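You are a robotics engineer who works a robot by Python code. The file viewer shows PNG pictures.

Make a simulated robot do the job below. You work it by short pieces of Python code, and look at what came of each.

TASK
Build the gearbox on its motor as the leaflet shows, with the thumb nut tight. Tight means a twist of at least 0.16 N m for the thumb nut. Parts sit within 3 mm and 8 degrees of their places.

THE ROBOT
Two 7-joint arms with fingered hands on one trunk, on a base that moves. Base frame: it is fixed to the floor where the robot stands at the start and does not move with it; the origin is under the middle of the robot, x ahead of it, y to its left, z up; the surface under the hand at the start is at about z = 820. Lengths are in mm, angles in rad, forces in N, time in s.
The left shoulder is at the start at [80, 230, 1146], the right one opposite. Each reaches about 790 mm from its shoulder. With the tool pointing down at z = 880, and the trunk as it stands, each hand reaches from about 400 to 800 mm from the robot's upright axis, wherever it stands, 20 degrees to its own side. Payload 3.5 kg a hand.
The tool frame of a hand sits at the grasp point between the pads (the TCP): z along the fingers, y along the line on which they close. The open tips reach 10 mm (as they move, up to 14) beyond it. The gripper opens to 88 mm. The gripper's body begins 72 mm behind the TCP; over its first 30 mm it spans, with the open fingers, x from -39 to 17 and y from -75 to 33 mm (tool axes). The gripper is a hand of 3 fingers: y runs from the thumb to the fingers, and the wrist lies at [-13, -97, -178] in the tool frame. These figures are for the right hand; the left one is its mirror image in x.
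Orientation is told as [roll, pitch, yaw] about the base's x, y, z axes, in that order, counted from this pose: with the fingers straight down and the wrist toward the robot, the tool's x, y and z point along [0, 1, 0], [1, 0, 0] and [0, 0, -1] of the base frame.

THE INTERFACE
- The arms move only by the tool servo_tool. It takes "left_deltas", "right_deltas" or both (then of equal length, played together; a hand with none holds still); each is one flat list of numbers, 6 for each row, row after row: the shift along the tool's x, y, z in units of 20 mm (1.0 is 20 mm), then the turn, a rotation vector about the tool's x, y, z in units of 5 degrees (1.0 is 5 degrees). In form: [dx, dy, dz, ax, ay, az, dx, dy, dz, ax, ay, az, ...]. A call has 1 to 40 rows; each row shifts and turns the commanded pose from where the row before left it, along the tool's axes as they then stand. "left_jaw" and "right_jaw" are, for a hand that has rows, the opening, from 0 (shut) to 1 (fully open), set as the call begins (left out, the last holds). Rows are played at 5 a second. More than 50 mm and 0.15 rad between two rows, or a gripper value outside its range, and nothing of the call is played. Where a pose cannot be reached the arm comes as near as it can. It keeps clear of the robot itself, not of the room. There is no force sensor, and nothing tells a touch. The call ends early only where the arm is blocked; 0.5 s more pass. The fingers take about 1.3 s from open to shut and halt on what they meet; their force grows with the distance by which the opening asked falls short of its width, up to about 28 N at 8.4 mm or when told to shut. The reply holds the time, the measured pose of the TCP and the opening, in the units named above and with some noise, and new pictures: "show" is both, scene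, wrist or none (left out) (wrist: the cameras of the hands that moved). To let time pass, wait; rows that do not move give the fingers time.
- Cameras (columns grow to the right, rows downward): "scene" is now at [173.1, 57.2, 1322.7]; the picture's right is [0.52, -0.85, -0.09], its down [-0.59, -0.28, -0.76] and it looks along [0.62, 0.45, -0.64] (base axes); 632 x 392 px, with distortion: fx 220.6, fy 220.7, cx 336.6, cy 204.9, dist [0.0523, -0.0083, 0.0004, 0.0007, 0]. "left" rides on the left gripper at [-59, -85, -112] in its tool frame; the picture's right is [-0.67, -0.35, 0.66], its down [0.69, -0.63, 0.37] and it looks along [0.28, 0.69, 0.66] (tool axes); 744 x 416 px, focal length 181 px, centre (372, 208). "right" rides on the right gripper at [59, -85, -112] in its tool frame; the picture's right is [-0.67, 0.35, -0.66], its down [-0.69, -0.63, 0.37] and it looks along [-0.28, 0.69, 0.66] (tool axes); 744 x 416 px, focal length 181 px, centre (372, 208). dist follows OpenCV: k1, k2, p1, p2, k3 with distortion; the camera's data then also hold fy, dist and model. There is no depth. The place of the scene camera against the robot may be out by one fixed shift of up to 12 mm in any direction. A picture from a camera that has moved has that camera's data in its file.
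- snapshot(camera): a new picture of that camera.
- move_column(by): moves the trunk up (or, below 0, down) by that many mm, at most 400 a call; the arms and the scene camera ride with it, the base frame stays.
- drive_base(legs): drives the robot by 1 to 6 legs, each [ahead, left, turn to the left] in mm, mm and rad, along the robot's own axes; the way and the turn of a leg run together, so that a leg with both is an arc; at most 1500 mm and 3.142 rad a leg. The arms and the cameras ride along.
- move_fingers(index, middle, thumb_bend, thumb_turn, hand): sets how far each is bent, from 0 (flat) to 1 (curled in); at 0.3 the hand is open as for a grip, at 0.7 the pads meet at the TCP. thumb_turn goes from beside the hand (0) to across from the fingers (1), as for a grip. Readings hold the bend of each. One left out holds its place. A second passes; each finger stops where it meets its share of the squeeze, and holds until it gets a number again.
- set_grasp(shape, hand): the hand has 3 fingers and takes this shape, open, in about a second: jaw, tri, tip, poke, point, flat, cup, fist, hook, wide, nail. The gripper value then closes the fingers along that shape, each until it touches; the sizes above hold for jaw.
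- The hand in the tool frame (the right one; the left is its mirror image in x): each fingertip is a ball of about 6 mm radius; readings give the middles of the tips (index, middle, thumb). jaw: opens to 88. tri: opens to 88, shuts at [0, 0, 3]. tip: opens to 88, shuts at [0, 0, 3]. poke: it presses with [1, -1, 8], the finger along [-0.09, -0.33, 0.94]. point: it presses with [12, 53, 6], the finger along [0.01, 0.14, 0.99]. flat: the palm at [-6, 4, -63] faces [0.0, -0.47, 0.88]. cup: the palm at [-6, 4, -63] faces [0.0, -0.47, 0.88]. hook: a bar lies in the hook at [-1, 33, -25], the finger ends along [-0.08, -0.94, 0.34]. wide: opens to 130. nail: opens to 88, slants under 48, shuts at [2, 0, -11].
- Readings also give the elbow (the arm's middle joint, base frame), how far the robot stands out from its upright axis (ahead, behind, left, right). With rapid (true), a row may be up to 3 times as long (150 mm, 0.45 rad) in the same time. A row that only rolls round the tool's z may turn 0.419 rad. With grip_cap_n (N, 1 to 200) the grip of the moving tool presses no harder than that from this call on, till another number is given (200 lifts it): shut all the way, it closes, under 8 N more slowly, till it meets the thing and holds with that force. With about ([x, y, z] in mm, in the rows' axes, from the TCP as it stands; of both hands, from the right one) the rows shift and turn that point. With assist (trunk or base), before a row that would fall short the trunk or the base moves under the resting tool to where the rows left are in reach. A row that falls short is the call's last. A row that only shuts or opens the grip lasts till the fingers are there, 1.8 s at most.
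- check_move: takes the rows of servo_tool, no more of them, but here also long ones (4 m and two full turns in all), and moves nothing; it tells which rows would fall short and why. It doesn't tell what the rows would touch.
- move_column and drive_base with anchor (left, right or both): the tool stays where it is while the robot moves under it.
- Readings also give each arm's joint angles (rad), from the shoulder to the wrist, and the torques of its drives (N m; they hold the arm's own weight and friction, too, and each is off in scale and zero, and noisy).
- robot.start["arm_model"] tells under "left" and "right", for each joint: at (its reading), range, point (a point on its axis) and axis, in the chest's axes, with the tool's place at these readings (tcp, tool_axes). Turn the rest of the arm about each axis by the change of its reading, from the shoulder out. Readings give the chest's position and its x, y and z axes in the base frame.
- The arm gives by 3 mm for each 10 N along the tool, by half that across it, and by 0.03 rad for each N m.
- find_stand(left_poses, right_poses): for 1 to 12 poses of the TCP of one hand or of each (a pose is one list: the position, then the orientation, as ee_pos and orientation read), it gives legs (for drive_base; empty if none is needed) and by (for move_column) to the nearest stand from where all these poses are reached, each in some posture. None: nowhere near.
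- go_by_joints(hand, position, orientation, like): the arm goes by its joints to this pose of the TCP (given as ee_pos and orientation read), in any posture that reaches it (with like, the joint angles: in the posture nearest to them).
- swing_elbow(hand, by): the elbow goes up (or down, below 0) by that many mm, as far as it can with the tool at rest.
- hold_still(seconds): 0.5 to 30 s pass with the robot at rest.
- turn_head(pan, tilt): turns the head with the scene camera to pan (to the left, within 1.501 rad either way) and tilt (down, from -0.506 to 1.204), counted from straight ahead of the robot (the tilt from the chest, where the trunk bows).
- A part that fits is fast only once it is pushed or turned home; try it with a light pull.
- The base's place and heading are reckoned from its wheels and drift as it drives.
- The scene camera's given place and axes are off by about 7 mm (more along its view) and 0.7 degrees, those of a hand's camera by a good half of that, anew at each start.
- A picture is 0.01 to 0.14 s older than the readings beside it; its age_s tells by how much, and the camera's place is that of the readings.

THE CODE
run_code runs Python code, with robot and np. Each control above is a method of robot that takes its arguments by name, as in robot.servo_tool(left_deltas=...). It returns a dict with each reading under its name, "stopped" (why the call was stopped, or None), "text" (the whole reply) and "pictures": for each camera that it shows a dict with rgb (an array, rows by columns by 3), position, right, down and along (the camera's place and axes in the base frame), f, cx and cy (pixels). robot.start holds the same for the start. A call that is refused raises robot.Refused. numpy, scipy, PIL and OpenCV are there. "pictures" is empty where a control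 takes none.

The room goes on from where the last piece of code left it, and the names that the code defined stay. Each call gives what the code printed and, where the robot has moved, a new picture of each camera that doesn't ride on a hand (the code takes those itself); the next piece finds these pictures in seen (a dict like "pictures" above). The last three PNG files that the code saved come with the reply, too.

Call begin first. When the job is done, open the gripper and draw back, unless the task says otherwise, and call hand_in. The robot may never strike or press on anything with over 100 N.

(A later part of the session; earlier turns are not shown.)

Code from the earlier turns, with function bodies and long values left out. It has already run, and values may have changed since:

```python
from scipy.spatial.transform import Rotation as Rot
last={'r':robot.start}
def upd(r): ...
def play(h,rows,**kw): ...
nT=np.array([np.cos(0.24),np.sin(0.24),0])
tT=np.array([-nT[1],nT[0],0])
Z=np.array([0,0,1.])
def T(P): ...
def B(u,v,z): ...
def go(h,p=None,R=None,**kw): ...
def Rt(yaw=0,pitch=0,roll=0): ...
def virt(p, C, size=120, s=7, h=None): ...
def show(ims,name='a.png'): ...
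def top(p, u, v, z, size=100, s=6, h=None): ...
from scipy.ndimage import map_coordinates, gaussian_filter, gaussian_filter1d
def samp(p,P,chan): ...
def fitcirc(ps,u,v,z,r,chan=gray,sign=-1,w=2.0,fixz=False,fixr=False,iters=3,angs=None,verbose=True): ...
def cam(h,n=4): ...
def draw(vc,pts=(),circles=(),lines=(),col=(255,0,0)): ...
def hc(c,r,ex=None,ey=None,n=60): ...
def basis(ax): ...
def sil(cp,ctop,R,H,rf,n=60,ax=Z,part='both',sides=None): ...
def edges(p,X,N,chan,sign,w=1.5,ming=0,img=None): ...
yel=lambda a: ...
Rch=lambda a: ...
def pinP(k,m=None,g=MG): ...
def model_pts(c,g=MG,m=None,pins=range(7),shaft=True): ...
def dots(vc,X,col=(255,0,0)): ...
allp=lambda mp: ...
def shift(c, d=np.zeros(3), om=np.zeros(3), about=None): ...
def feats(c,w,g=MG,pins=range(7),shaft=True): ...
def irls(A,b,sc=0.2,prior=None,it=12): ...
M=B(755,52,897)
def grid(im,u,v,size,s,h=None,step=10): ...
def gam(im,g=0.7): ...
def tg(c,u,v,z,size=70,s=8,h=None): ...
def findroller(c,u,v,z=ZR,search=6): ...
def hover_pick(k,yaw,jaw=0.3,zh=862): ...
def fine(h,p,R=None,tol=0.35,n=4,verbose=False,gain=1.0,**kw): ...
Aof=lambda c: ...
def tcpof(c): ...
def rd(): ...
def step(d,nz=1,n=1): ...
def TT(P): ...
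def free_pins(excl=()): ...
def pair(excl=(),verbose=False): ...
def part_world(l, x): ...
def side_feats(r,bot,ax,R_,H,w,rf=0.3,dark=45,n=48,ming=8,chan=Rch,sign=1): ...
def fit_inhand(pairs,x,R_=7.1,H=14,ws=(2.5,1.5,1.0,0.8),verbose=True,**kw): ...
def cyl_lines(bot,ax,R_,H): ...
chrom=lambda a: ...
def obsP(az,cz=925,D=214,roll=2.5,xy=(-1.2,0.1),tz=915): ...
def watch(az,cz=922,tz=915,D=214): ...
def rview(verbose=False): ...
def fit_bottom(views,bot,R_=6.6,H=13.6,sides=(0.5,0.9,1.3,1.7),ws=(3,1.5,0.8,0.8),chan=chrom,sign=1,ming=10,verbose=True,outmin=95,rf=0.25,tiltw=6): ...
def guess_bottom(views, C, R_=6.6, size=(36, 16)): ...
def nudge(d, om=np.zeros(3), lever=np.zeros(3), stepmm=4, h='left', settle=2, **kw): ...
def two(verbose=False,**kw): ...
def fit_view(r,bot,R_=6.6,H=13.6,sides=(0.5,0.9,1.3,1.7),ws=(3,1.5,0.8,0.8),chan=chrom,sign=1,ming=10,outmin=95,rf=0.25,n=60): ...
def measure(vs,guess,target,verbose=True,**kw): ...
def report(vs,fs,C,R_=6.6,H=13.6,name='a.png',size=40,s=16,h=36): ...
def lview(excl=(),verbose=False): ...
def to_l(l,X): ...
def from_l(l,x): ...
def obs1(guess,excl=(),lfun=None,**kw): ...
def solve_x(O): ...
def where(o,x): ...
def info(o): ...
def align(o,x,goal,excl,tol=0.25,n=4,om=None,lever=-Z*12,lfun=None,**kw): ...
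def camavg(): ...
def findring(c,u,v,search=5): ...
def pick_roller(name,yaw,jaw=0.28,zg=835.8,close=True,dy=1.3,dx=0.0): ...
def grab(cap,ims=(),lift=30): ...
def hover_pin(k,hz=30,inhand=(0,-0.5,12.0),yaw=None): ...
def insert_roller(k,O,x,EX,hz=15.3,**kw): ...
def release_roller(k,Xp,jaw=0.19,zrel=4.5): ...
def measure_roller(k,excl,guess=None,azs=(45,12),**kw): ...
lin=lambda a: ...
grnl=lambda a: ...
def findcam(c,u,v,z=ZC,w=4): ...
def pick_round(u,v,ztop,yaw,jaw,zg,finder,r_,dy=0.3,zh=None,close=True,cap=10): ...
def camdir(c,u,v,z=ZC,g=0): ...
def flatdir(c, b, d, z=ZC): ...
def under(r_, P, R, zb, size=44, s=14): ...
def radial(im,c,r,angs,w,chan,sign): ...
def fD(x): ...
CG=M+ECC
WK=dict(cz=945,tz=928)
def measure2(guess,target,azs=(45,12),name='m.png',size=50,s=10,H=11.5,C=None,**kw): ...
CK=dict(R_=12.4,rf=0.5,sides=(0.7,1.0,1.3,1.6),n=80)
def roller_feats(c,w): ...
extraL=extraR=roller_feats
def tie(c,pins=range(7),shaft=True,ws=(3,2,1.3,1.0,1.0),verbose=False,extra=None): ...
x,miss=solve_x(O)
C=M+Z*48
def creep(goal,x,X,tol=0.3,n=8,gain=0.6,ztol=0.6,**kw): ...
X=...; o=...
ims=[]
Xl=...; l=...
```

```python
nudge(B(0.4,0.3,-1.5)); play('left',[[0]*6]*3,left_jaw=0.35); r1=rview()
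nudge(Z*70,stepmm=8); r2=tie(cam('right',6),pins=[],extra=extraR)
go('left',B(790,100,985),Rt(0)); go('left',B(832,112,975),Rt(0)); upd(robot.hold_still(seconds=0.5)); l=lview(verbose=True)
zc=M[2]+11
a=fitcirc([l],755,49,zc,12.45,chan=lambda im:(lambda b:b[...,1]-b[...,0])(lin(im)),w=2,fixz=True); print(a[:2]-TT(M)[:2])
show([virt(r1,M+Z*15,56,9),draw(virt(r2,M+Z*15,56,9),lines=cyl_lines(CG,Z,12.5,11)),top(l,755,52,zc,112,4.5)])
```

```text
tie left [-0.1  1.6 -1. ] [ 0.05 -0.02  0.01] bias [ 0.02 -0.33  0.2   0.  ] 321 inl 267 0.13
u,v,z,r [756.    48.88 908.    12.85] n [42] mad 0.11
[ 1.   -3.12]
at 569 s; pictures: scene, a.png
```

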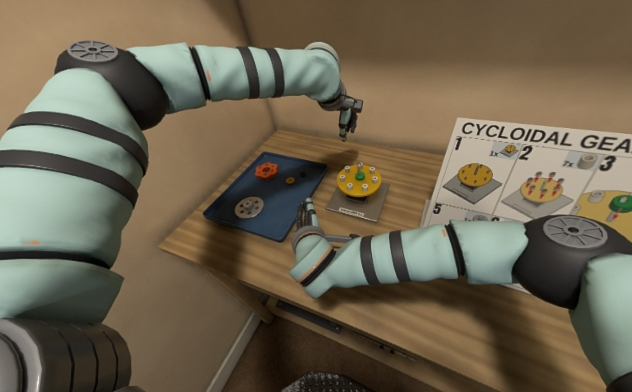

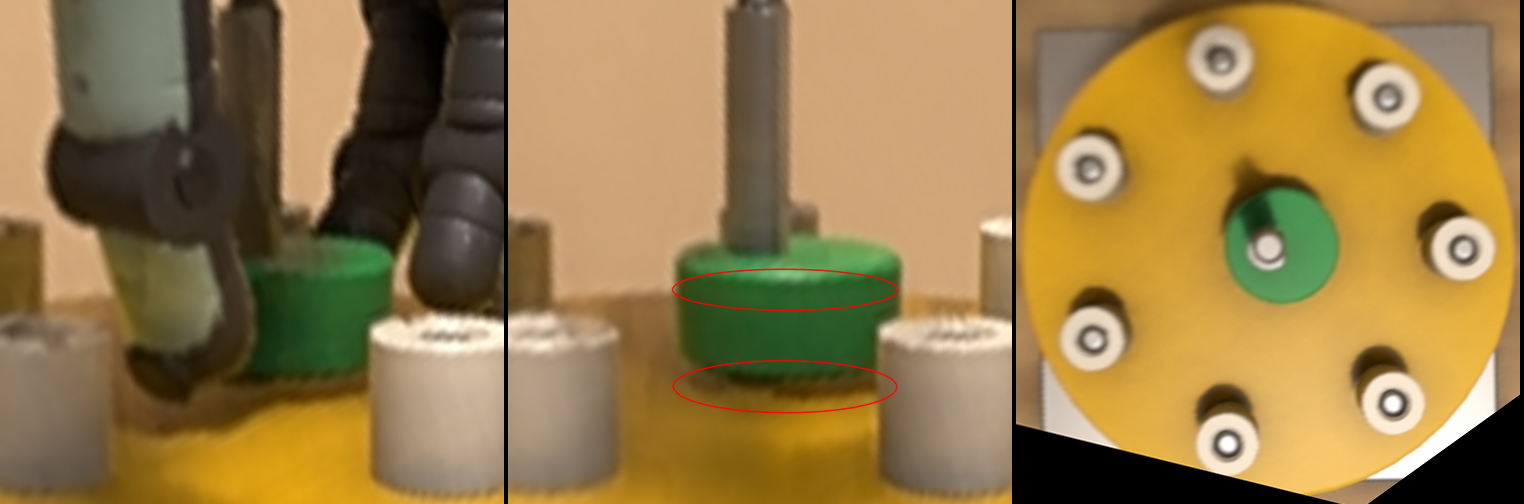

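```python
ims=[]
for az in (20,33,45):
    watch(az,**WK); r2=tie(cam('right',8),pins=[],extra=extraR); v=virt(r2,M+Z*28,12,20,24); ims.append(v['rgb'])
ims.append(virt(r2,M+Z*12,48,10)['rgb'])
l=tie(cam('left',8),pins=[],shaft=False,extra=extraL); print(T(l['position']-M))
gch=lambda im:(lambda b:b[...,1]-b[...,0])(lin(im))
a=fitcirc([l],755,49,M[2]+14,12.6,chan=gch,w=2,fixz=True); print(a[:2]-TT(M)[:2])
ims.append(draw(dict(rgb=top(l,755,52,M[2]+42,24,20),position=M+Z*1e5,right=-tT,down=-nT,along=-Z,f=2e6,cx=239.5,cy=239.5),lines=[hc(M+Z*42,4)])['rgb'])
show(ims)
```

```text
[ -2.6   1.2 185. ]
u,v,z,r [755.98  49.03 911.    12.66] n [41] mad 0.1
[ 0.98 -2.97]
at 572 s; pictures: scene, a.png
```

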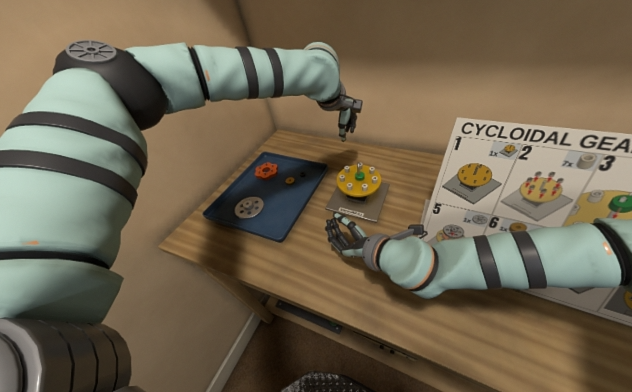

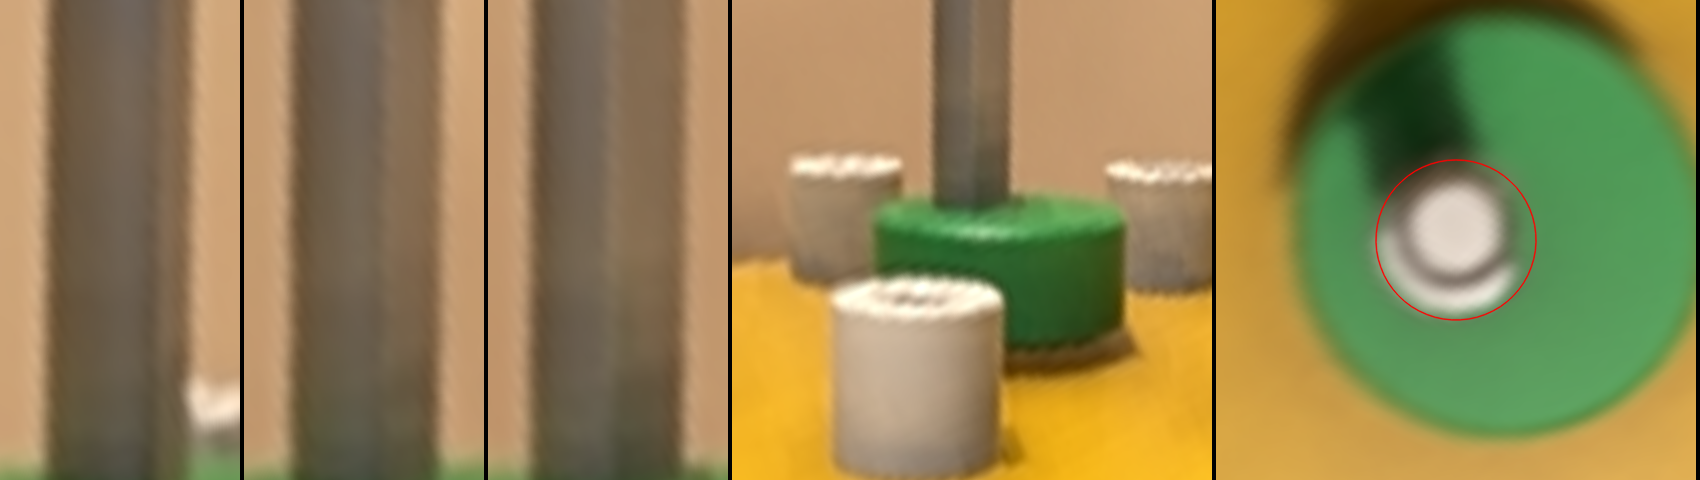

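```python
Cc=M+B(0.7,-3.0,0); R=Rt(-0.22)
go('left',Cc+Z*80-B(1.2,1.5,0),R,jaw=0.39); go('left',Cc+Z*30-B(1.2,1.5,0),R,step=10); upd(robot.hold_still(seconds=0.5))
def fix_tcp(goal,n=2,gain=0.8,tol=0.6):
    for i in range(n+1):
        l=lview(); P,R=tcpof(l); e=goal-P; print('  tcp off',TT(-e))
        if i==n or np.linalg.norm(e)<tol: break
        nudge(e*gain,settle=3)
    return l
l=fix_tcp(Cc+Z*30); nudge(-Z*14.5,stepmm=3); l=fix_tcp(Cc+Z*15.3,n=1); r1=rview()
show([draw(virt(r1,M+Z*18,80,8),circles=[(tcpof(l)[0]+tcpof(l)[1]@t,6) for t in l['tips']]),virt(l,M+Z*12,80,8)])
```

```text
tcp off [ 1.67 -0.36  1.48]
  tcp off [ 0.65 -0.24  0.34]
  tcp off [-0.01 -0.07 -0.25]
  tcp off [ 0.86  0.73 -0.56]
  tcp off [-0.41 -0.2   0.25]
at 580 s; pictures: scene, a.png
```

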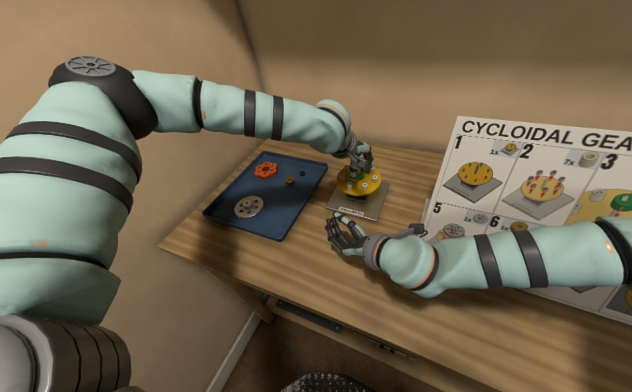

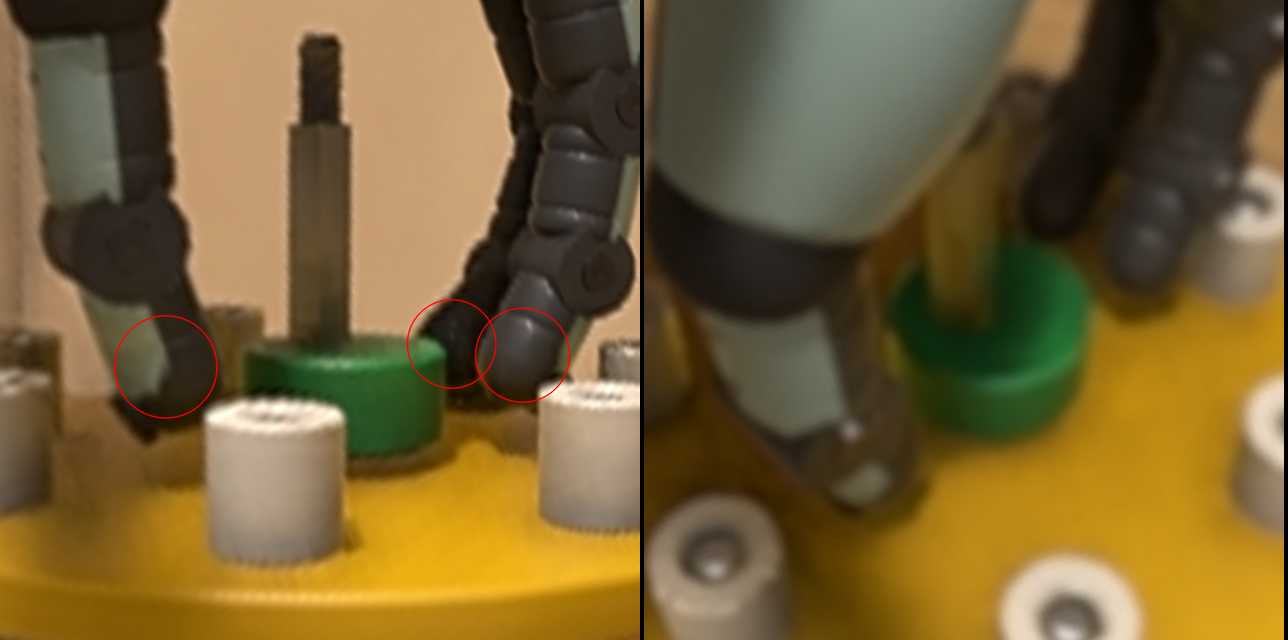

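```python
play('left',[[0]*6],left_jaw=0,grip_cap_n=12); upd(robot.hold_still(seconds=0.5)); print(last['r']['left_fingertips'])
def camfit(r):
    # lateral place and top height of the cam on the shaft, from the side
    X,N=sil(r['position'],CG+Z*CH[0],12.5,11,0.7,60,part='top',sides=[1.5,2,2.5,3]); return X,N
ims=[virt(rview(),M+Z*12,56,9)]
l=lview(); P,R=tcpof(l); print(TT(P-M))
nudge([0,0,0],om=Z*np.radians(-11),lever=(M-P)*[1,1,0]); ims.append(virt(rview(),M+Z*12,56,9)); l=lview(); print(TT(tcpof(l)[0]-M),last['r']['left_fingertips'])
for dz in (2.5,2.5):
    nudge(-Z*dz,stepmm=1); l=lview(); print(TT(tcpof(l)[0]-M),last['r']['left_fingertips'])
ims.append(virt(rview(),M+Z*12,56,9)); show(ims)
```

```text
[[-7.2, 14.6, 2.7], [6.9, 16.5, 3.3], [0.4, -16.4, 1.9]]
[ 0.58 -3.57 15.37]
[ 0.71 -3.12 15.03] [[-7.2, 14.6, 2.7], [7.0, 16.2, 2.5], [-0.9, -17.0, 1.9]]
[ 0.87 -3.18 13.45] [[-7.7, 15.0, 3.4], [7.0, 16.2, 2.5], [-0.4, -17.3, 1.7]]
[ 0.95 -3.29 12.12] [[-7.5, 14.6, 2.7], [7.8, 16.3, 3.6], [-0.2, -16.2, 2.6]]
at 586 s; pictures: scene, a.png
```

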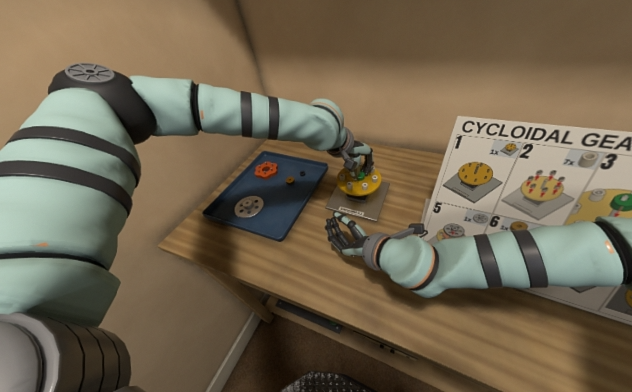

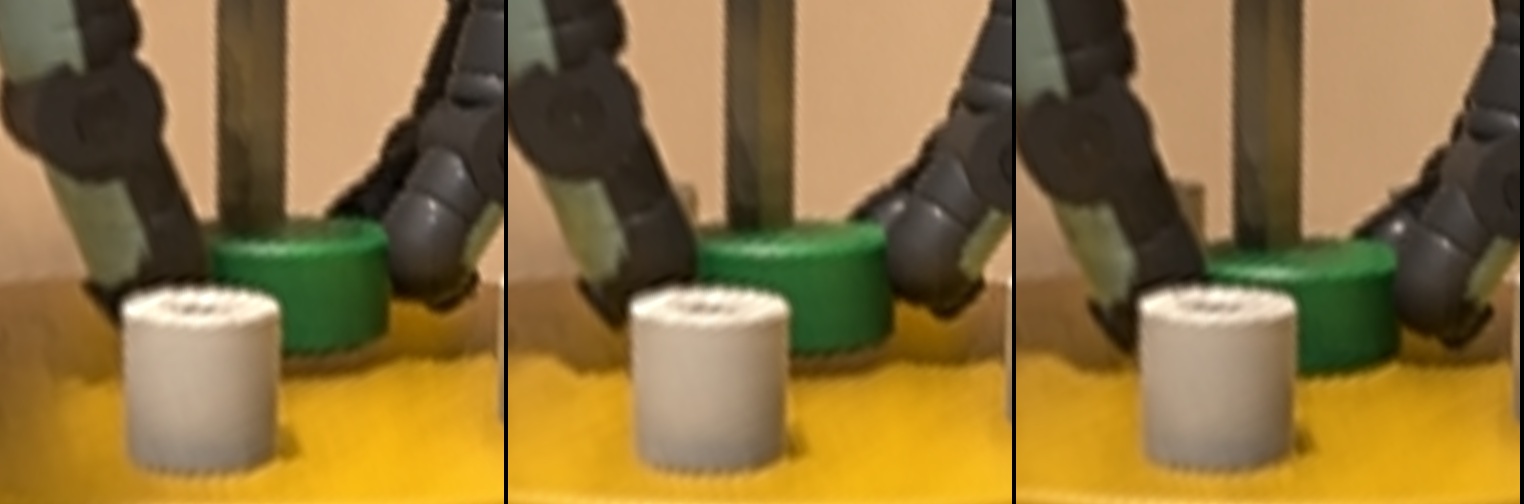

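```python
ims=[draw(virt(rview(),M+Z*12,56,9),lines=cyl_lines(CG,Z,12.5,11))]
nudge(-Z*2,stepmm=1); l=lview(); print(TT(tcpof(l)[0]-M),last['r']['left_fingertips'])
ims.append(draw(virt(rview(),M+Z*12,56,9),lines=cyl_lines(CG,Z,12.5,11)))
nudge(Z*3.2,stepmm=1.6); play('left',[[0]*6]*3,left_jaw=0.35); nudge(Z*72,stepmm=8)
go('left',B(832,112,975),Rt(0)); upd(robot.hold_still(seconds=0.5))
r2=tie(cam('right',6),pins=[],extra=extraR); ims.append(draw(virt(r2,M+Z*12,56,9),lines=cyl_lines(CG,Z,12.5,11)))
l=tie(cam('left',8),pins=[],shaft=False,extra=extraL); print(T(l['position']-M))
a=fitcirc([l],755,49,M[2]+11,12.6,chan=gch,w=2,fixz=True); print(a[:2]-TT(M)[:2])
b=fitcirc([l],755,52,M[2]+53,2.4,chan=lambda im:lin(im)[...,2],w=1.2,fixz=True); print(b[:2]-TT(M)[:2])
show(ims); show([top(l,755,52,M[2]+11,112,6)],'b.png')
```

```text
[ 0.6  -3.89 11.44] [[-7.5, 14.6, 2.7], [7.8, 16.3, 3.6], [-0.2, -16.2, 2.6]]
[ -3.6   6.  183.7]
u,v,z,r [755.67  49.05 908.    12.71] n [40] mad 0.08
[ 0.67 -2.95]
u,v,z,r [755.35  52.08 950.     1.91] n [48] mad 0.0
[0.35 0.08]
at 594 s; pictures: scene, a.png, b.png
```

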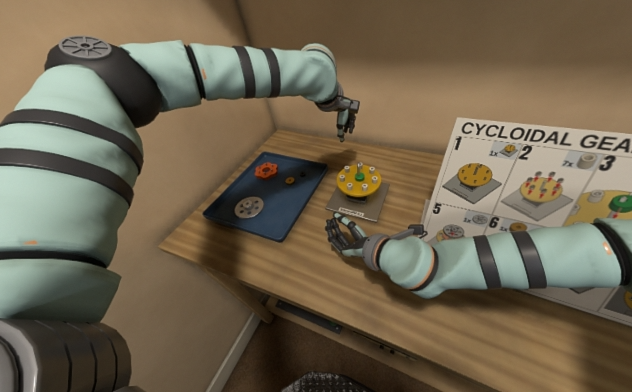

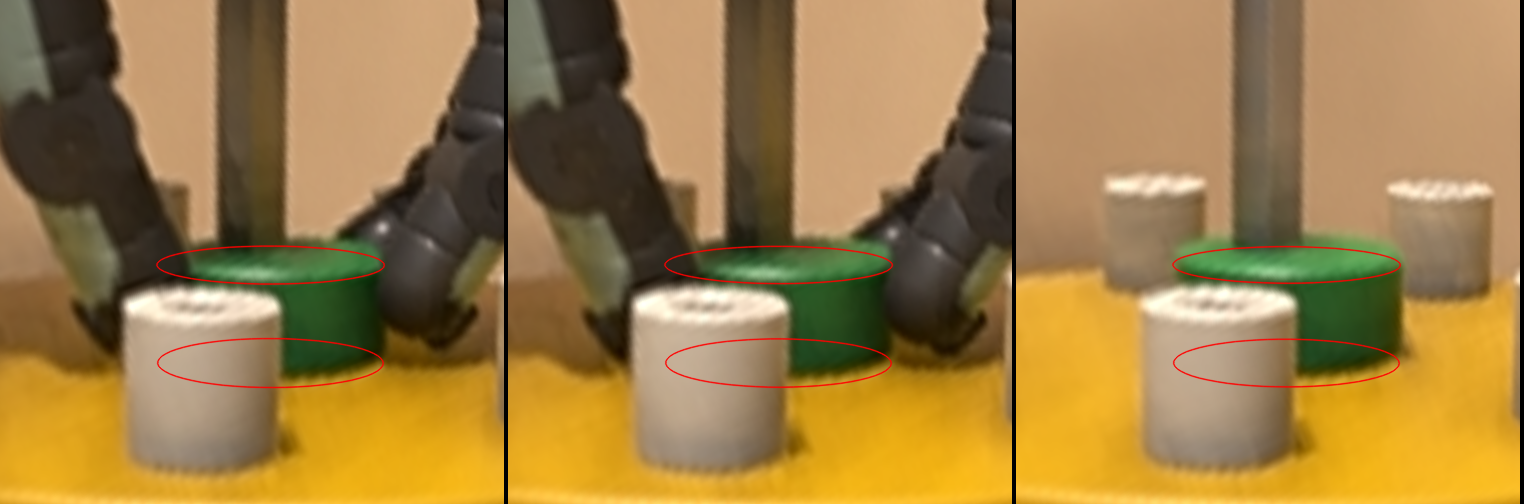

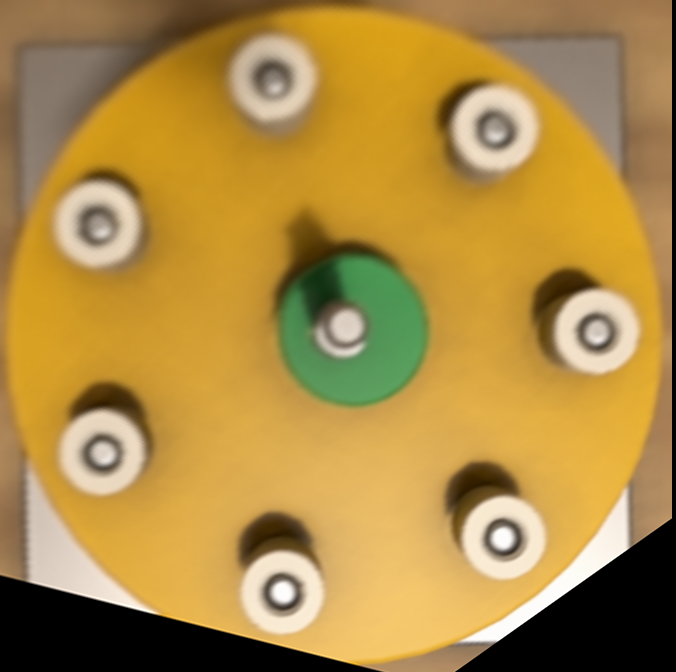

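```python
def cam_center(azs=(45,28,8),cz=975,tz=925):
    A=[];b=[];ims=[]
    for az in azs:
        watch(az,cz=cz,tz=tz); r2=tie(cam('right',8),pins=[],extra=extraR)
        v=virt(r2,M+Z*10.2,40,14,30); im=v['rgb'].astype(float); lat=v['right']
        g=gaussian_filter1d((im[...,1]-im[...,0])[196:224].mean(0),3,order=1)
        le=g[:280].argmax(); re=280+g[280:].argmin()
        s_=virt(r2,M+Z*47,40,14,6); gs=gaussian_filter1d(chrom(s_['rgb'].astype(float)).mean(0),3,order=1); sl=200+gs[200:280].argmin(); sr=280+gs[280:360].argmax()
        s2=virt(r2,M+Z*30,40,14,6); gs=gaussian_filter1d(chrom(s2['rgb'].astype(float)).mean(0),3,order=1); dl=200+gs[200:280].argmin()
        off=((le+re)/2-279.5)/14; print(az,'cam',round(off,2),'width',round((re-le)/14,2),'thread',round(((sl+sr)/2-279.5)/14,2),'shaft left',round((dl-279.5)/14,2))
        A.append(TT(lat)[:2]); b.append(off); ims.append(draw(v,lines=[[M+Z*10.2+lat*(q-279.5)/14+Z*h for h in(-8,8)] for q in(le,re)]))
    x_,res=np.linalg.lstsq(np.array(A),np.array(b),rcond=None)[:2]; print('centre',x_,'ecc',np.hypot(*x_).round(2),'dir',np.degrees(np.arctan2(x_[1],x_[0])).round(1),res)
    show(ims); return x_
cc=cam_center()
```

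```text
45 cam 2.46 width 24.86 thread 0.07 shaft left -3.82
28 cam 2.96 width 24.71 thread 0.07 shaft left -3.75
8 cam 3.07 width 24.64 thread 0.04 shaft left -3.75
centre [ 0.48 -3.05] ecc 3.09 dir -81.0 [0.]
at 597 s; pictures: scene, a.png
```

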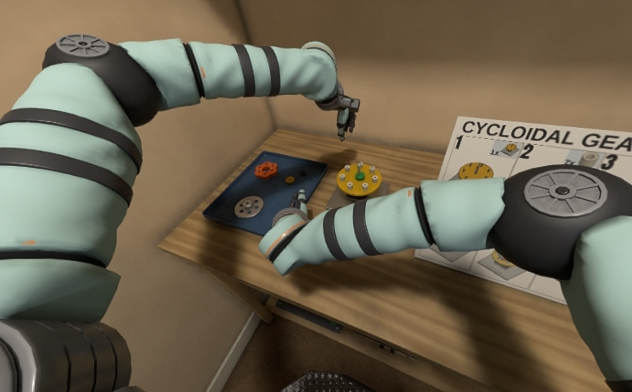

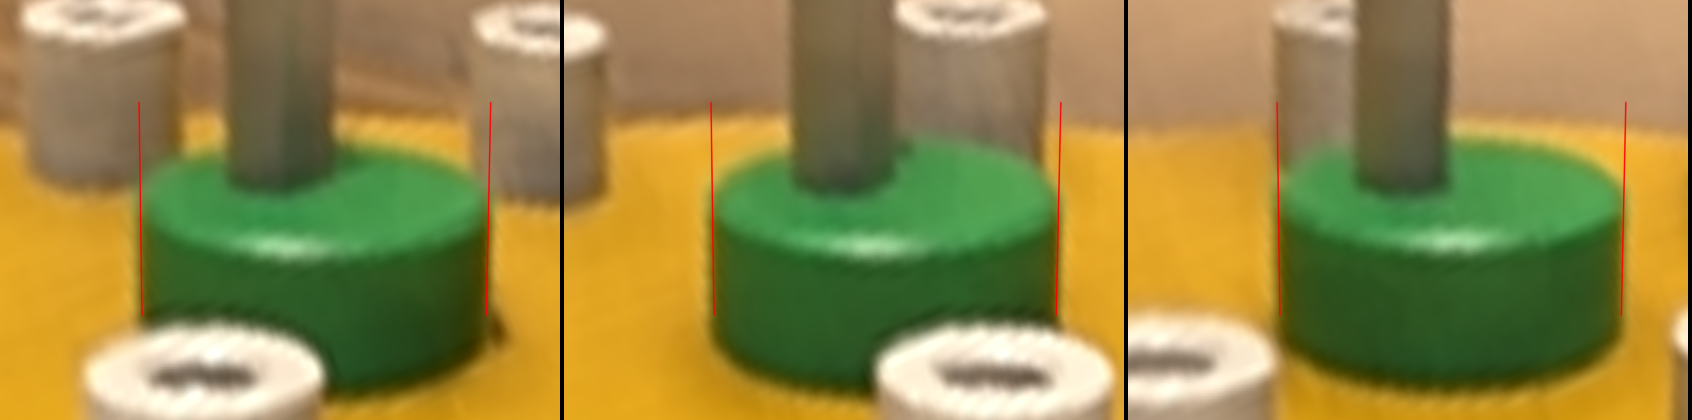

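```python
watch(45,**WK)
def twist_cam(cc,deg,yaw=-0.25,cap=18):
    Cc=M+B(cc[0],cc[1],0); R=Rt(yaw)
    go('left',Cc+Z*80-B(1.2,1.5,0),R,jaw=0.37); go('left',Cc+Z*28-B(1.2,1.5,0),R,step=10); upd(robot.hold_still(seconds=0.5))
    l=fix_tcp(Cc+Z*28); nudge(-Z*14.3,stepmm=3); l=fix_tcp(Cc+Z*13.5-B(0.2,0,0),n=1)
    play('left',[[0]*6],left_jaw=0,grip_cap_n=cap); upd(robot.hold_still(seconds=0.5)); print(last['r']['left_fingertips'])
    l=lview(); P,R=tcpof(l); print(TT(P-M),last['r']['left_orientation'])
    nudge([0,0,-0.5],om=Z*np.radians(deg),lever=(M-P)*[1,1,0],settle=3); l=lview(); print(TT(tcpof(l)[0]-M),last['r']['left_orientation'],last['r']['left_fingertips'])
    r1=rview(); play('left',[[0]*6]*3,left_jaw=0.34); nudge(Z*72,stepmm=8); go('left',B(790,130,990),Rt(0))
twist_cam(cc,-9); cc=cam_center()
```

```text
tcp off [-0.71 -1.43  3.88]
  tcp off [-0.35 -0.34  0.98]
  tcp off [-0.03 -1.21 -0.56]
  tcp off [-0.26 -1.44  0.01]
  tcp off [ 0.43 -0.26 -0.43]
[[-8.0, 13.4, 2.8], [7.5, 15.8, 4.0], [-0.3, -16.4, 2.1]]
[ 0.79 -3.19 13.08] [-0.003, -0.002, -0.016]
[ 0.86 -3.62 12.81] [-0.004, 0.005, -0.171] [[-8.8, 13.5, 3.0], [7.0, 14.9, 2.8], [-0.1, -17.6, 2.2]]
45 cam 2.0 width 24.93 thread 0.04 shaft left -3.89
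28 cam 2.64 width 24.79 thread 0.07 shaft left -3.75
8 cam 2.96 width 24.57 thread 0.04 shaft left -3.75
centre [-0.14 -3.03] ecc 3.03 dir -92.7 [0.]
at 620 s; pictures: scene, a.png
```

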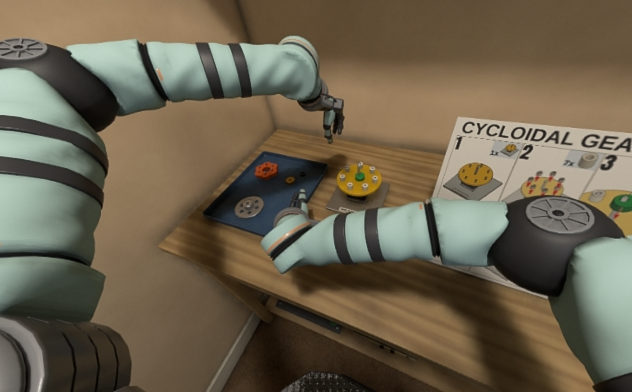

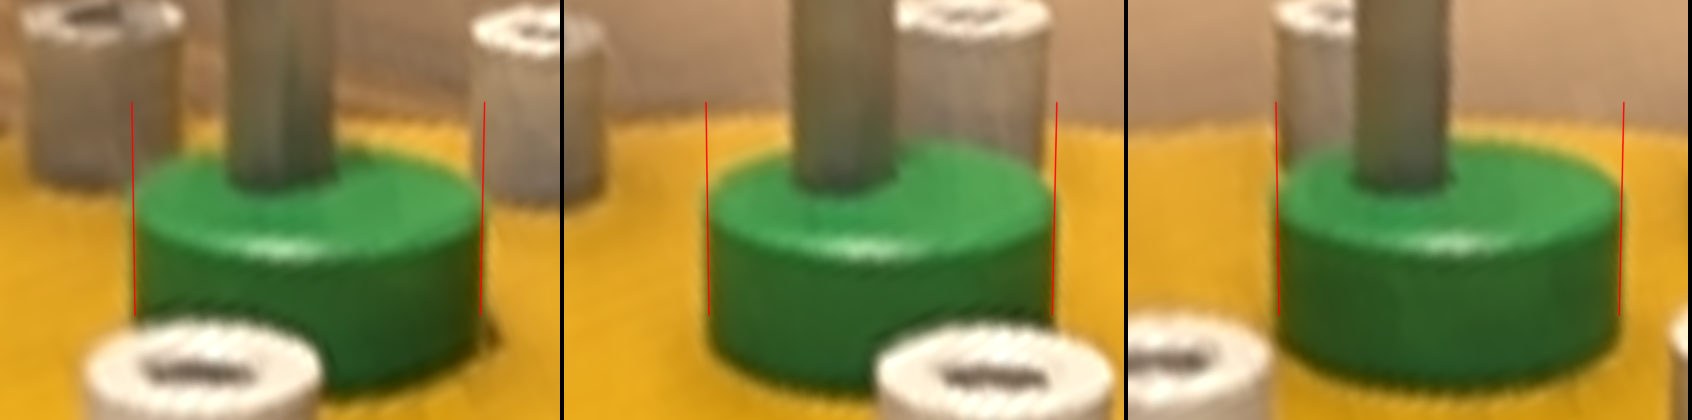

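```python
watch(45,**WK)
go('left',B(760,250,940),Rt(0))
DV=[]
for (u,v,z,yaw) in [(825,400,880,0),(790,420,885,0.45),(690,340,872,0.2),(700,300,872,0.9),(740,300,872,0.0)]:
    try: go('left',B(u,v,z),Rt(yaw))
    except RuntimeError: continue
    upd(robot.hold_still(seconds=0.5)); c=cam('left',6); P,R=tcpof(c); c['position']=c['position']+0.5*(c['tcp'][0]-P); DV.append(c); print(T(c['position']),T(last['r']['left_elbow']))
show([tg(c,762,381,835,100,7) for c in DV[:2]],'a.png'); show([virt(c,B(762,381,832),100,5.5) for c in DV[2:]],'b.png')
```

```text
[744.7 340.6 987. ] [ 456.7  318.8 1109.9]
[744.2 335.2 991.4] [ 422.9  344.5 1155.3]
[623.2 266.6 980.7] [ 341.   384.3 1189.4]
[695.3 202.2 980.1] [ 397.7  358.1 1177.5]
[661.7 241.7 979.7] [ 385.6  364.6 1173.3]
at 637 s; pictures: scene, a.png, b.png
```

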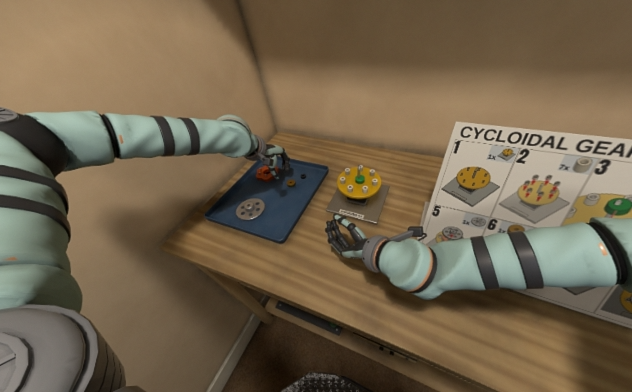

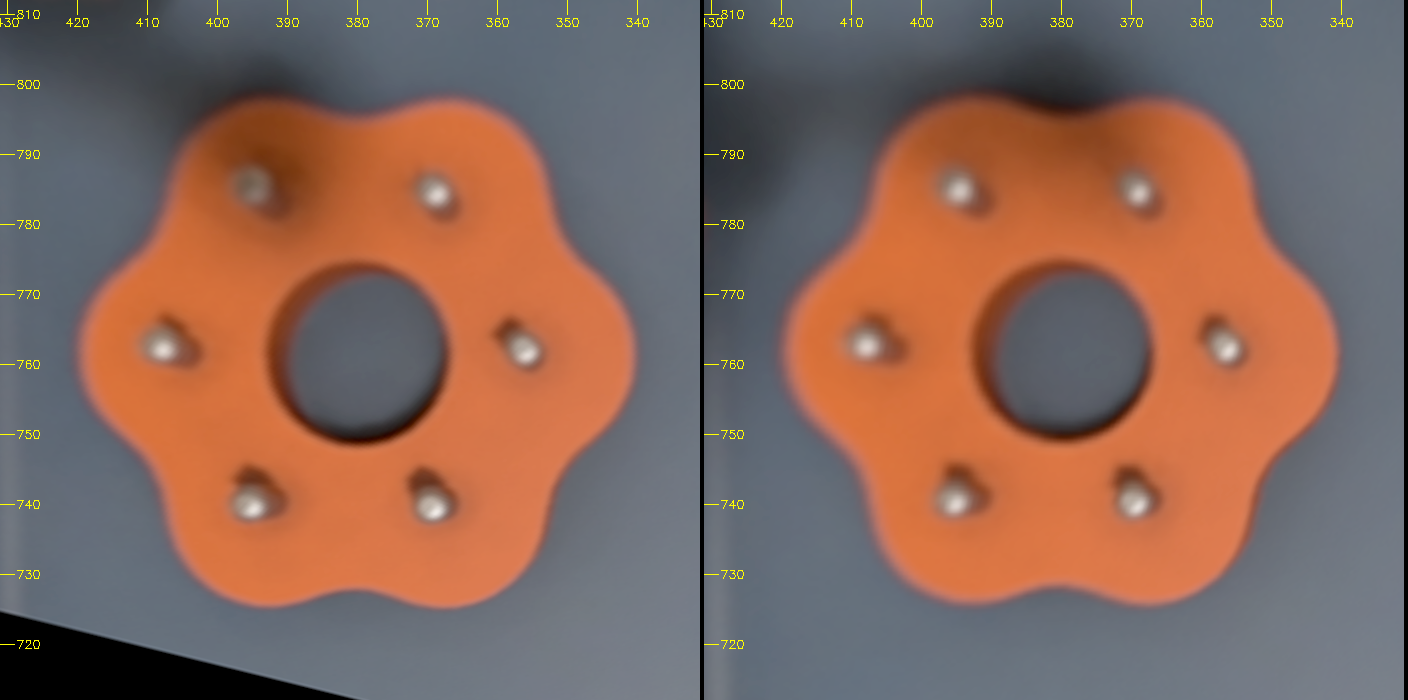

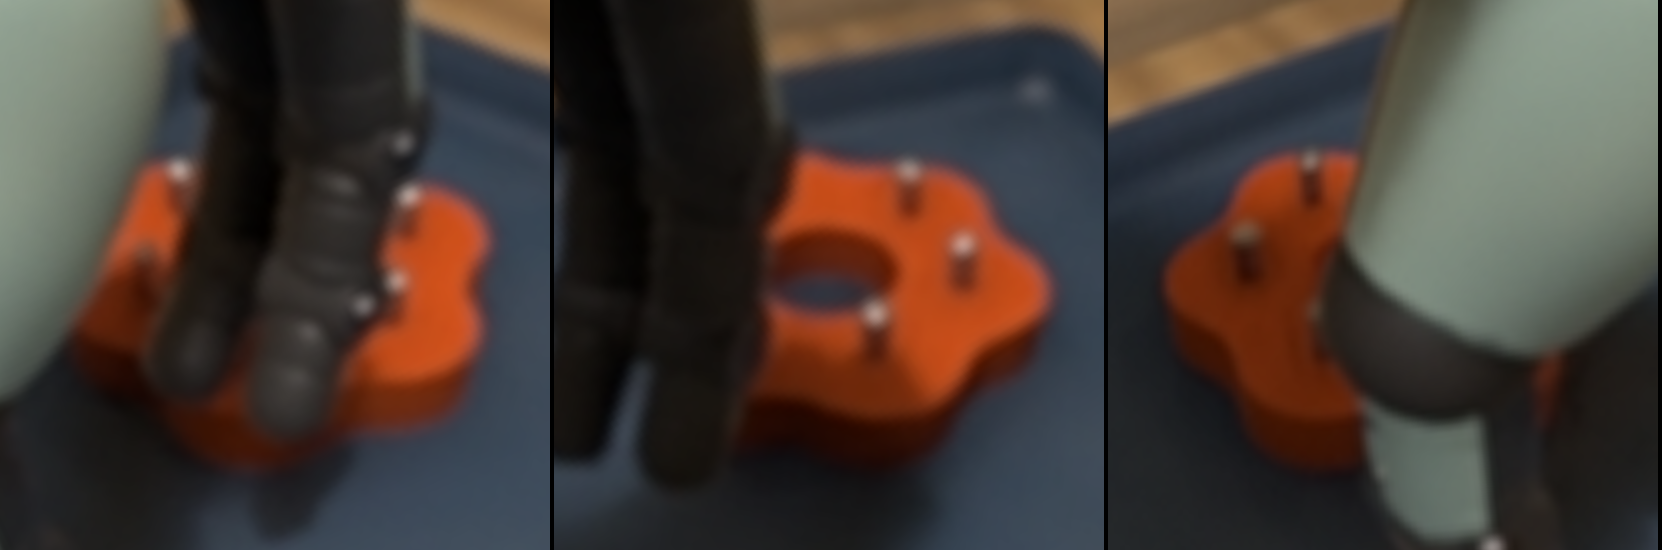

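```python
def cyc(R_,r_,e,n=144):
    # outline with a valley at angle 0; returns points and outward normals
    t=np.linspace(0,2*np.pi,n,endpoint=False)
    p=np.c_[R_*np.cos(t)-e*np.cos(7*t),R_*np.sin(t)-e*np.sin(7*t)]; d=np.c_[-R_*np.sin(t)+7*e*np.sin(7*t),R_*np.cos(t)-7*e*np.cos(7*t)]
    nrm=np.c_[d[:,1],-d[:,0]]/np.linalg.norm(d,axis=1)[:,None]; return p-r_*nrm,nrm
redl=lambda im:(lambda b:b[...,0]-b[...,2])(lin(im))
def disc_frame(C,ang,tilt=(0,0)):
    return Rot.from_rotvec(tilt[0]*nT+tilt[1]*tT).as_matrix()@Rot.from_euler('z',0.24+ang).as_matrix()
DG=dict(R=43.5,r=7.0,e=3.0,H=11.0,rb=13.0,Rq=24.5,rq=2.4,hq=9.0)
for c in DV[:2]:
    C=B(761.8,380,835); ang=0; g=dict(DG)
    for w in (2,1.2,1,1):
        F=disc_frame(C,ang); p,nr=cyc(g['R'],g['r'],g['e']); X=C+p@F[:,:2].T; N=nr@F[:,:2].T
        t,ok,gm=edges(c,X,N,redl,-1,w,8); ok&=((X-c['position'])*N).sum(1)>-8
        J=[((cyc(g['R']+.01*(k=='R'),g['r']+.01*(k=='r'),g['e']+.01*(k=='e'))[0]-p)*nr).sum(1)/.01 for k in('R','r','e')]
        A=np.c_[N@nT,N@tT,np.cross(X-C,N)[:,2],np.array(J).T][ok]
        d,res=irls(A,t[ok],sc=0.15,prior=np.array([.01,.01,.1,.05,.05,.05])); C=C+B(d[0],d[1],0); ang+=d[2]
        for j,k in enumerate('Rre'): g[k]+=d[3+j]
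    b=fitcirc([c],*TT(C)[:2],835,13,chan=redl,sign=1,w=1.5,fixz=True,verbose=False)
    print(TT(C),np.degrees(ang).round(2),{k:round(g[k],2) for k in 'Rre'},ok.sum(),np.median(np.abs(res)).round(2),'bore',b)
DC=C.copy(); DA=ang
def disc_lines(C,F,g=DG):
    p,_=cyc(g['R'],g['r'],g['e']); p=np.vstack([p,p[:1]]); X=C+p@F[:,:2].T; L_=[X,X-F[:,2]*g['H'],hc(C,g['rb'],F[:,0],F[:,1])]
    for k in range(6):
        a=np.radians(30+60*k); q=C+g['Rq']*(np.cos(a)*F[:,0]+np.sin(a)*F[:,1]); L_+=[hc(q+F[:,2]*g['hq'],g['rq']*0.6,F[:,0],F[:,1]),hc(q,g['rq'],F[:,0],F[:,1])]
    return L_
show([draw(virt(c,B(762,381,832),100,8),lines=disc_lines(DC,disc_frame(DC,DA)),col=(0,255,255)) for c in DV[2:4]],'b.png')
```

```text
[761.34 379.8  835.  ] -0.49 {'R': np.float64(44.17), 'r': np.float64(7.89), 'e': np.float64(2.95)} 136 0.03 bore [761.39 379.81 835.    13.39]
[761.71 379.78 835.  ] -0.54 {'R': np.float64(44.14), 'r': np.float64(8.08), 'e': np.float64(2.93)} 121 0.03 bore [761.77 379.74 835.    13.32]
at 637 s; pictures: b.png
```

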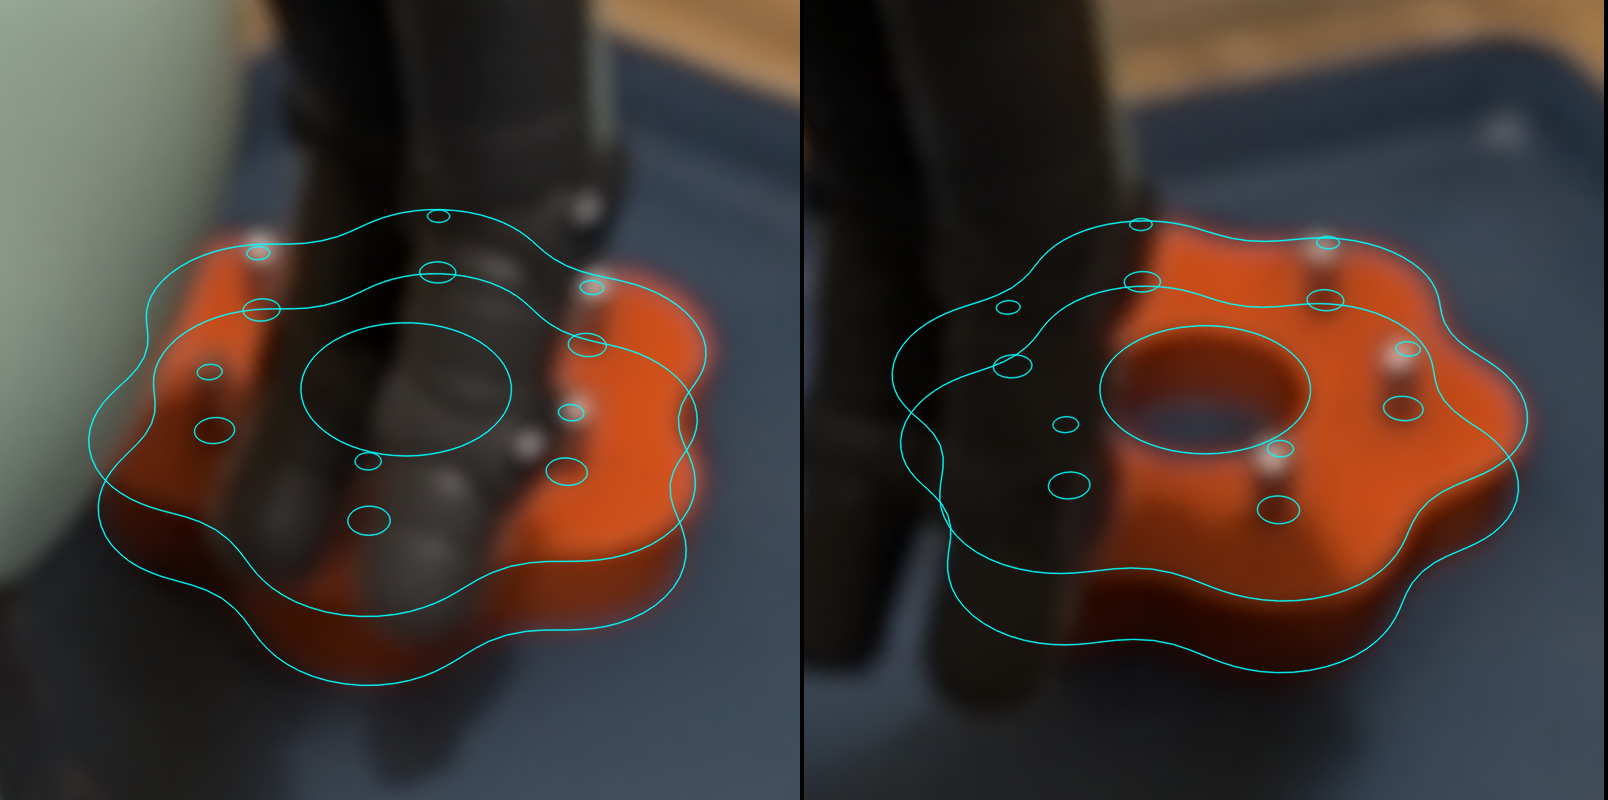

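```python
DG.update(R=44.0,r=7.7,e=2.95,rb=13.2)
rch=lambda a:a[...,0]-1.6*a[...,1]
def disc_sil(c,C,F,g=DG,s=1.0,n=144,rf=0.4):
    p,nr=cyc(g['R'],g['r'],g['e'],n); Xs=[];Ns=[];ax=F[:,2]
    a=np.linspace(0,2*np.pi,36,endpoint=False); pb=g['rb']*np.c_[np.cos(a),np.sin(a)]
    for pp,nn,which in ((p,nr,'top'),(p,nr,'bot'),(pb,-pb/g['rb'],'top')):
        Nw=nn@F[:,:2].T; X=C+s*(pp@F[:,:2].T)-(ax*g['H']*s if which=='bot' else 0); d=X-c['position']; d/=np.linalg.norm(d,axis=1)[:,None]
        f_=(Nw*d).sum(1); above=(d@ax)<0
        keep=(f_>0.05) if (which=='top') else (f_<-0.05); keep&=above
        Ni=np.cross(d,np.cross(ax,Nw)); Ni/=np.linalg.norm(Ni,axis=1)[:,None]; ref=Nw+(ax if which=='top' else -ax); Ni*=np.sign((Ni*ref).sum(1))[:,None]
        X=X-rf*ref+rf*Ni; Xs.append(X[keep]);Ns.append(Ni[keep])
    return np.vstack(Xs),np.vstack(Ns)
def fit_disc(cs,C,F,ws=(4,2.5,1.5,1,0.8),s=1.0,free=(1,1,1,1,1,1,0),verbose=True,ming=8):
    C=C.copy();F=F.copy()
    for w in ws:
        A=[];b=[];pts=[]
        for i,c in enumerate(cs):
            X,N=disc_sil(c,C,F,s=s); t,ok,gm=edges(c,X,N,rch,-1,w,ming); E=X+N*t[:,None]
            ok&=(samp(c,E-N*1.3,rch)[0]>12)&(samp(c,E+N*1.5,rch)[0]<8)
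            X,N,t=X[ok],N[ok],t[ok]; pts.append(X+N*t[:,None]); bias=np.zeros((len(X),len(cs))); bias[:,i]=1
            A+=list(np.c_[N,np.cross(X-C,N),((X-C)*N).sum(1),bias]); b+=list(t)
        pr=np.where(np.array(free)>0,[.03,.03,.03,8,8,1,30],1e4)*(np.array([1,1,1,8,8,1,8]) if w>2 else 1)
        d,res=irls(A,b,sc=0.15 if w<2 else 0.7,prior=np.r_[pr,[2]*len(cs)]); C+=d[:3]; F=Rot.from_rotvec(d[3:6]).as_matrix()@F; s+=d[6]
    ang=np.degrees(np.arctan2(F[:,0]@tT,F[:,0]@nT))
    if verbose: print('disc',TT(C),'ang',ang.round(2),'tilt',(TT(F[:,2])[:2]*57.3).round(1),'s',round(s,3),'bias',d[7:],'n',[len(p) for p in pts],'mad',np.median(np.abs(res)).round(2))
    return C,F,s,pts,ang
def finddisc(c,u,v):
    C,F,s,pts,ang=fit_disc([c],B(u,v,835),disc_frame(0,DA),free=(1,1,0,0,0,1,0)); return C
go('left',B(750,340,890),Rt(0),jaw=0.93)
pick_round(761.5,379.8,835,-0.009,0.93,836.6,finddisc,34,dy=0.0,zh=860,close=False); print(last['r']['left_fingertips'])
```

```text
disc [761.   379.27 835.  ] ang -0.52 tilt [-0. -0.] s 1.0 bias [0.28] n [96] mad 0.16
found [761.  379.3 835. ] tcp [759.3 380.6 859.5] elbow [ 389.4  363.2 1144.1]
disc [761.81 379.91 835.  ] ang -0.96 tilt [-0.  0.] s 1.0 bias [0.04] n [51] mad 0.12
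in tool [1.81 0.72 4.17] z 839.2
[[-7.0, 47.0, 3.3], [6.6, 47.3, 2.9], [0.3, -47.2, 2.0]]
at 644 s; pictures: scene, a.png
```

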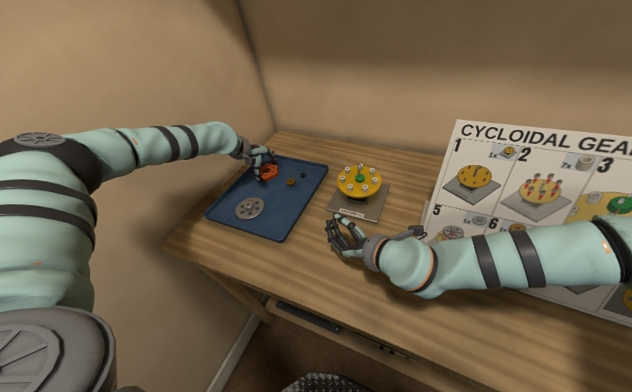

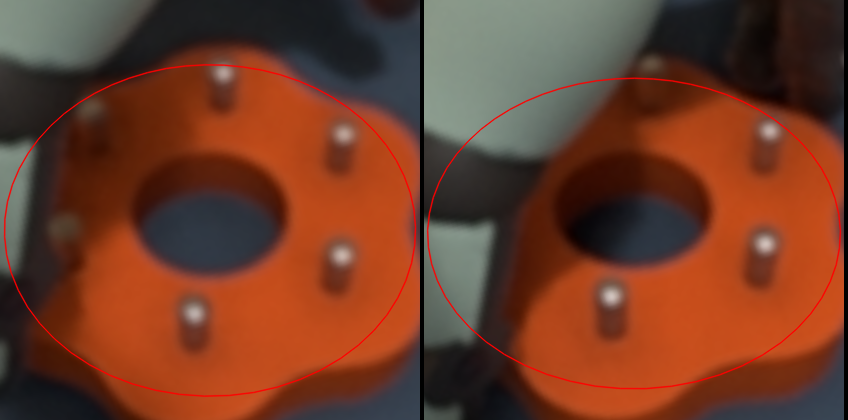

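```python
nudge(B(0.5,1.6,-2.2),settle=3)
c=camavg(); P,R=tcpof(c); C,F,s,pts,ang=fit_disc([c],B(761.8,379.9,835),disc_frame(0,DA),free=(1,1,0,0,0,1,0)); print(R.T@(C-P),P[2],c['tcp'][0][2])
C2=fit_disc([c],C,F,free=(1,1,1,0,0,1,0))[0]; print(R.T@(C2-P))
v1=draw(virt(c,C,120,5),lines=disc_lines(C,F)[:1],col=(0,255,255))
e=C-P; e[2]=0
if np.linalg.norm(e)>1.2: nudge(e*0.7)
play('left',[[0]*6],left_jaw=0,grip_cap_n=14); upd(robot.hold_still(seconds=0.5)); print(last['r']['left_gripper_width'],last['r']['left_fingertips'])
nudge(Z*25,stepmm=5); c=camavg(); P,R=tcpof(c); print(last['r']['left_gripper_width'],last['r']['left_fingertips'])
C,F,s,pts,ang=fit_disc([c],P-Z*2,F); print(R.T@(C-P))
show([v1,draw(virt(c,C,120,5),lines=disc_lines(C,F)[:1],col=(0,255,255))])
```

```text
disc [761.7  380.37 835.  ] ang -0.82 tilt [-0.  0.] s 1.0 bias [0.21] n [71] mad 0.17
[-0.13  0.36  1.43] 836.4327115012844 837.0
disc [760.77 380.14 836.44] ang -0.3 tilt [-0. -0.] s 1.0 bias [0.11] n [70] mad 0.17
[-0.37 -0.56 -0.01]
68.1 [[-6.2, 39.8, 5.0], [6.7, 38.2, 4.1], [0.0, -37.6, 2.0]]
68.1 [[-6.2, 39.8, 5.0], [6.7, 38.2, 4.1], [0.0, -37.6, 2.0]]
disc [759.72 379.42 860.63] ang 0.89 tilt [ 0.6 -3.4] s 1.0 bias [0.04] n [67] mad 0.17
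[-0.2  -1.73 -0.55]
at 649 s; pictures: scene, a.png
```

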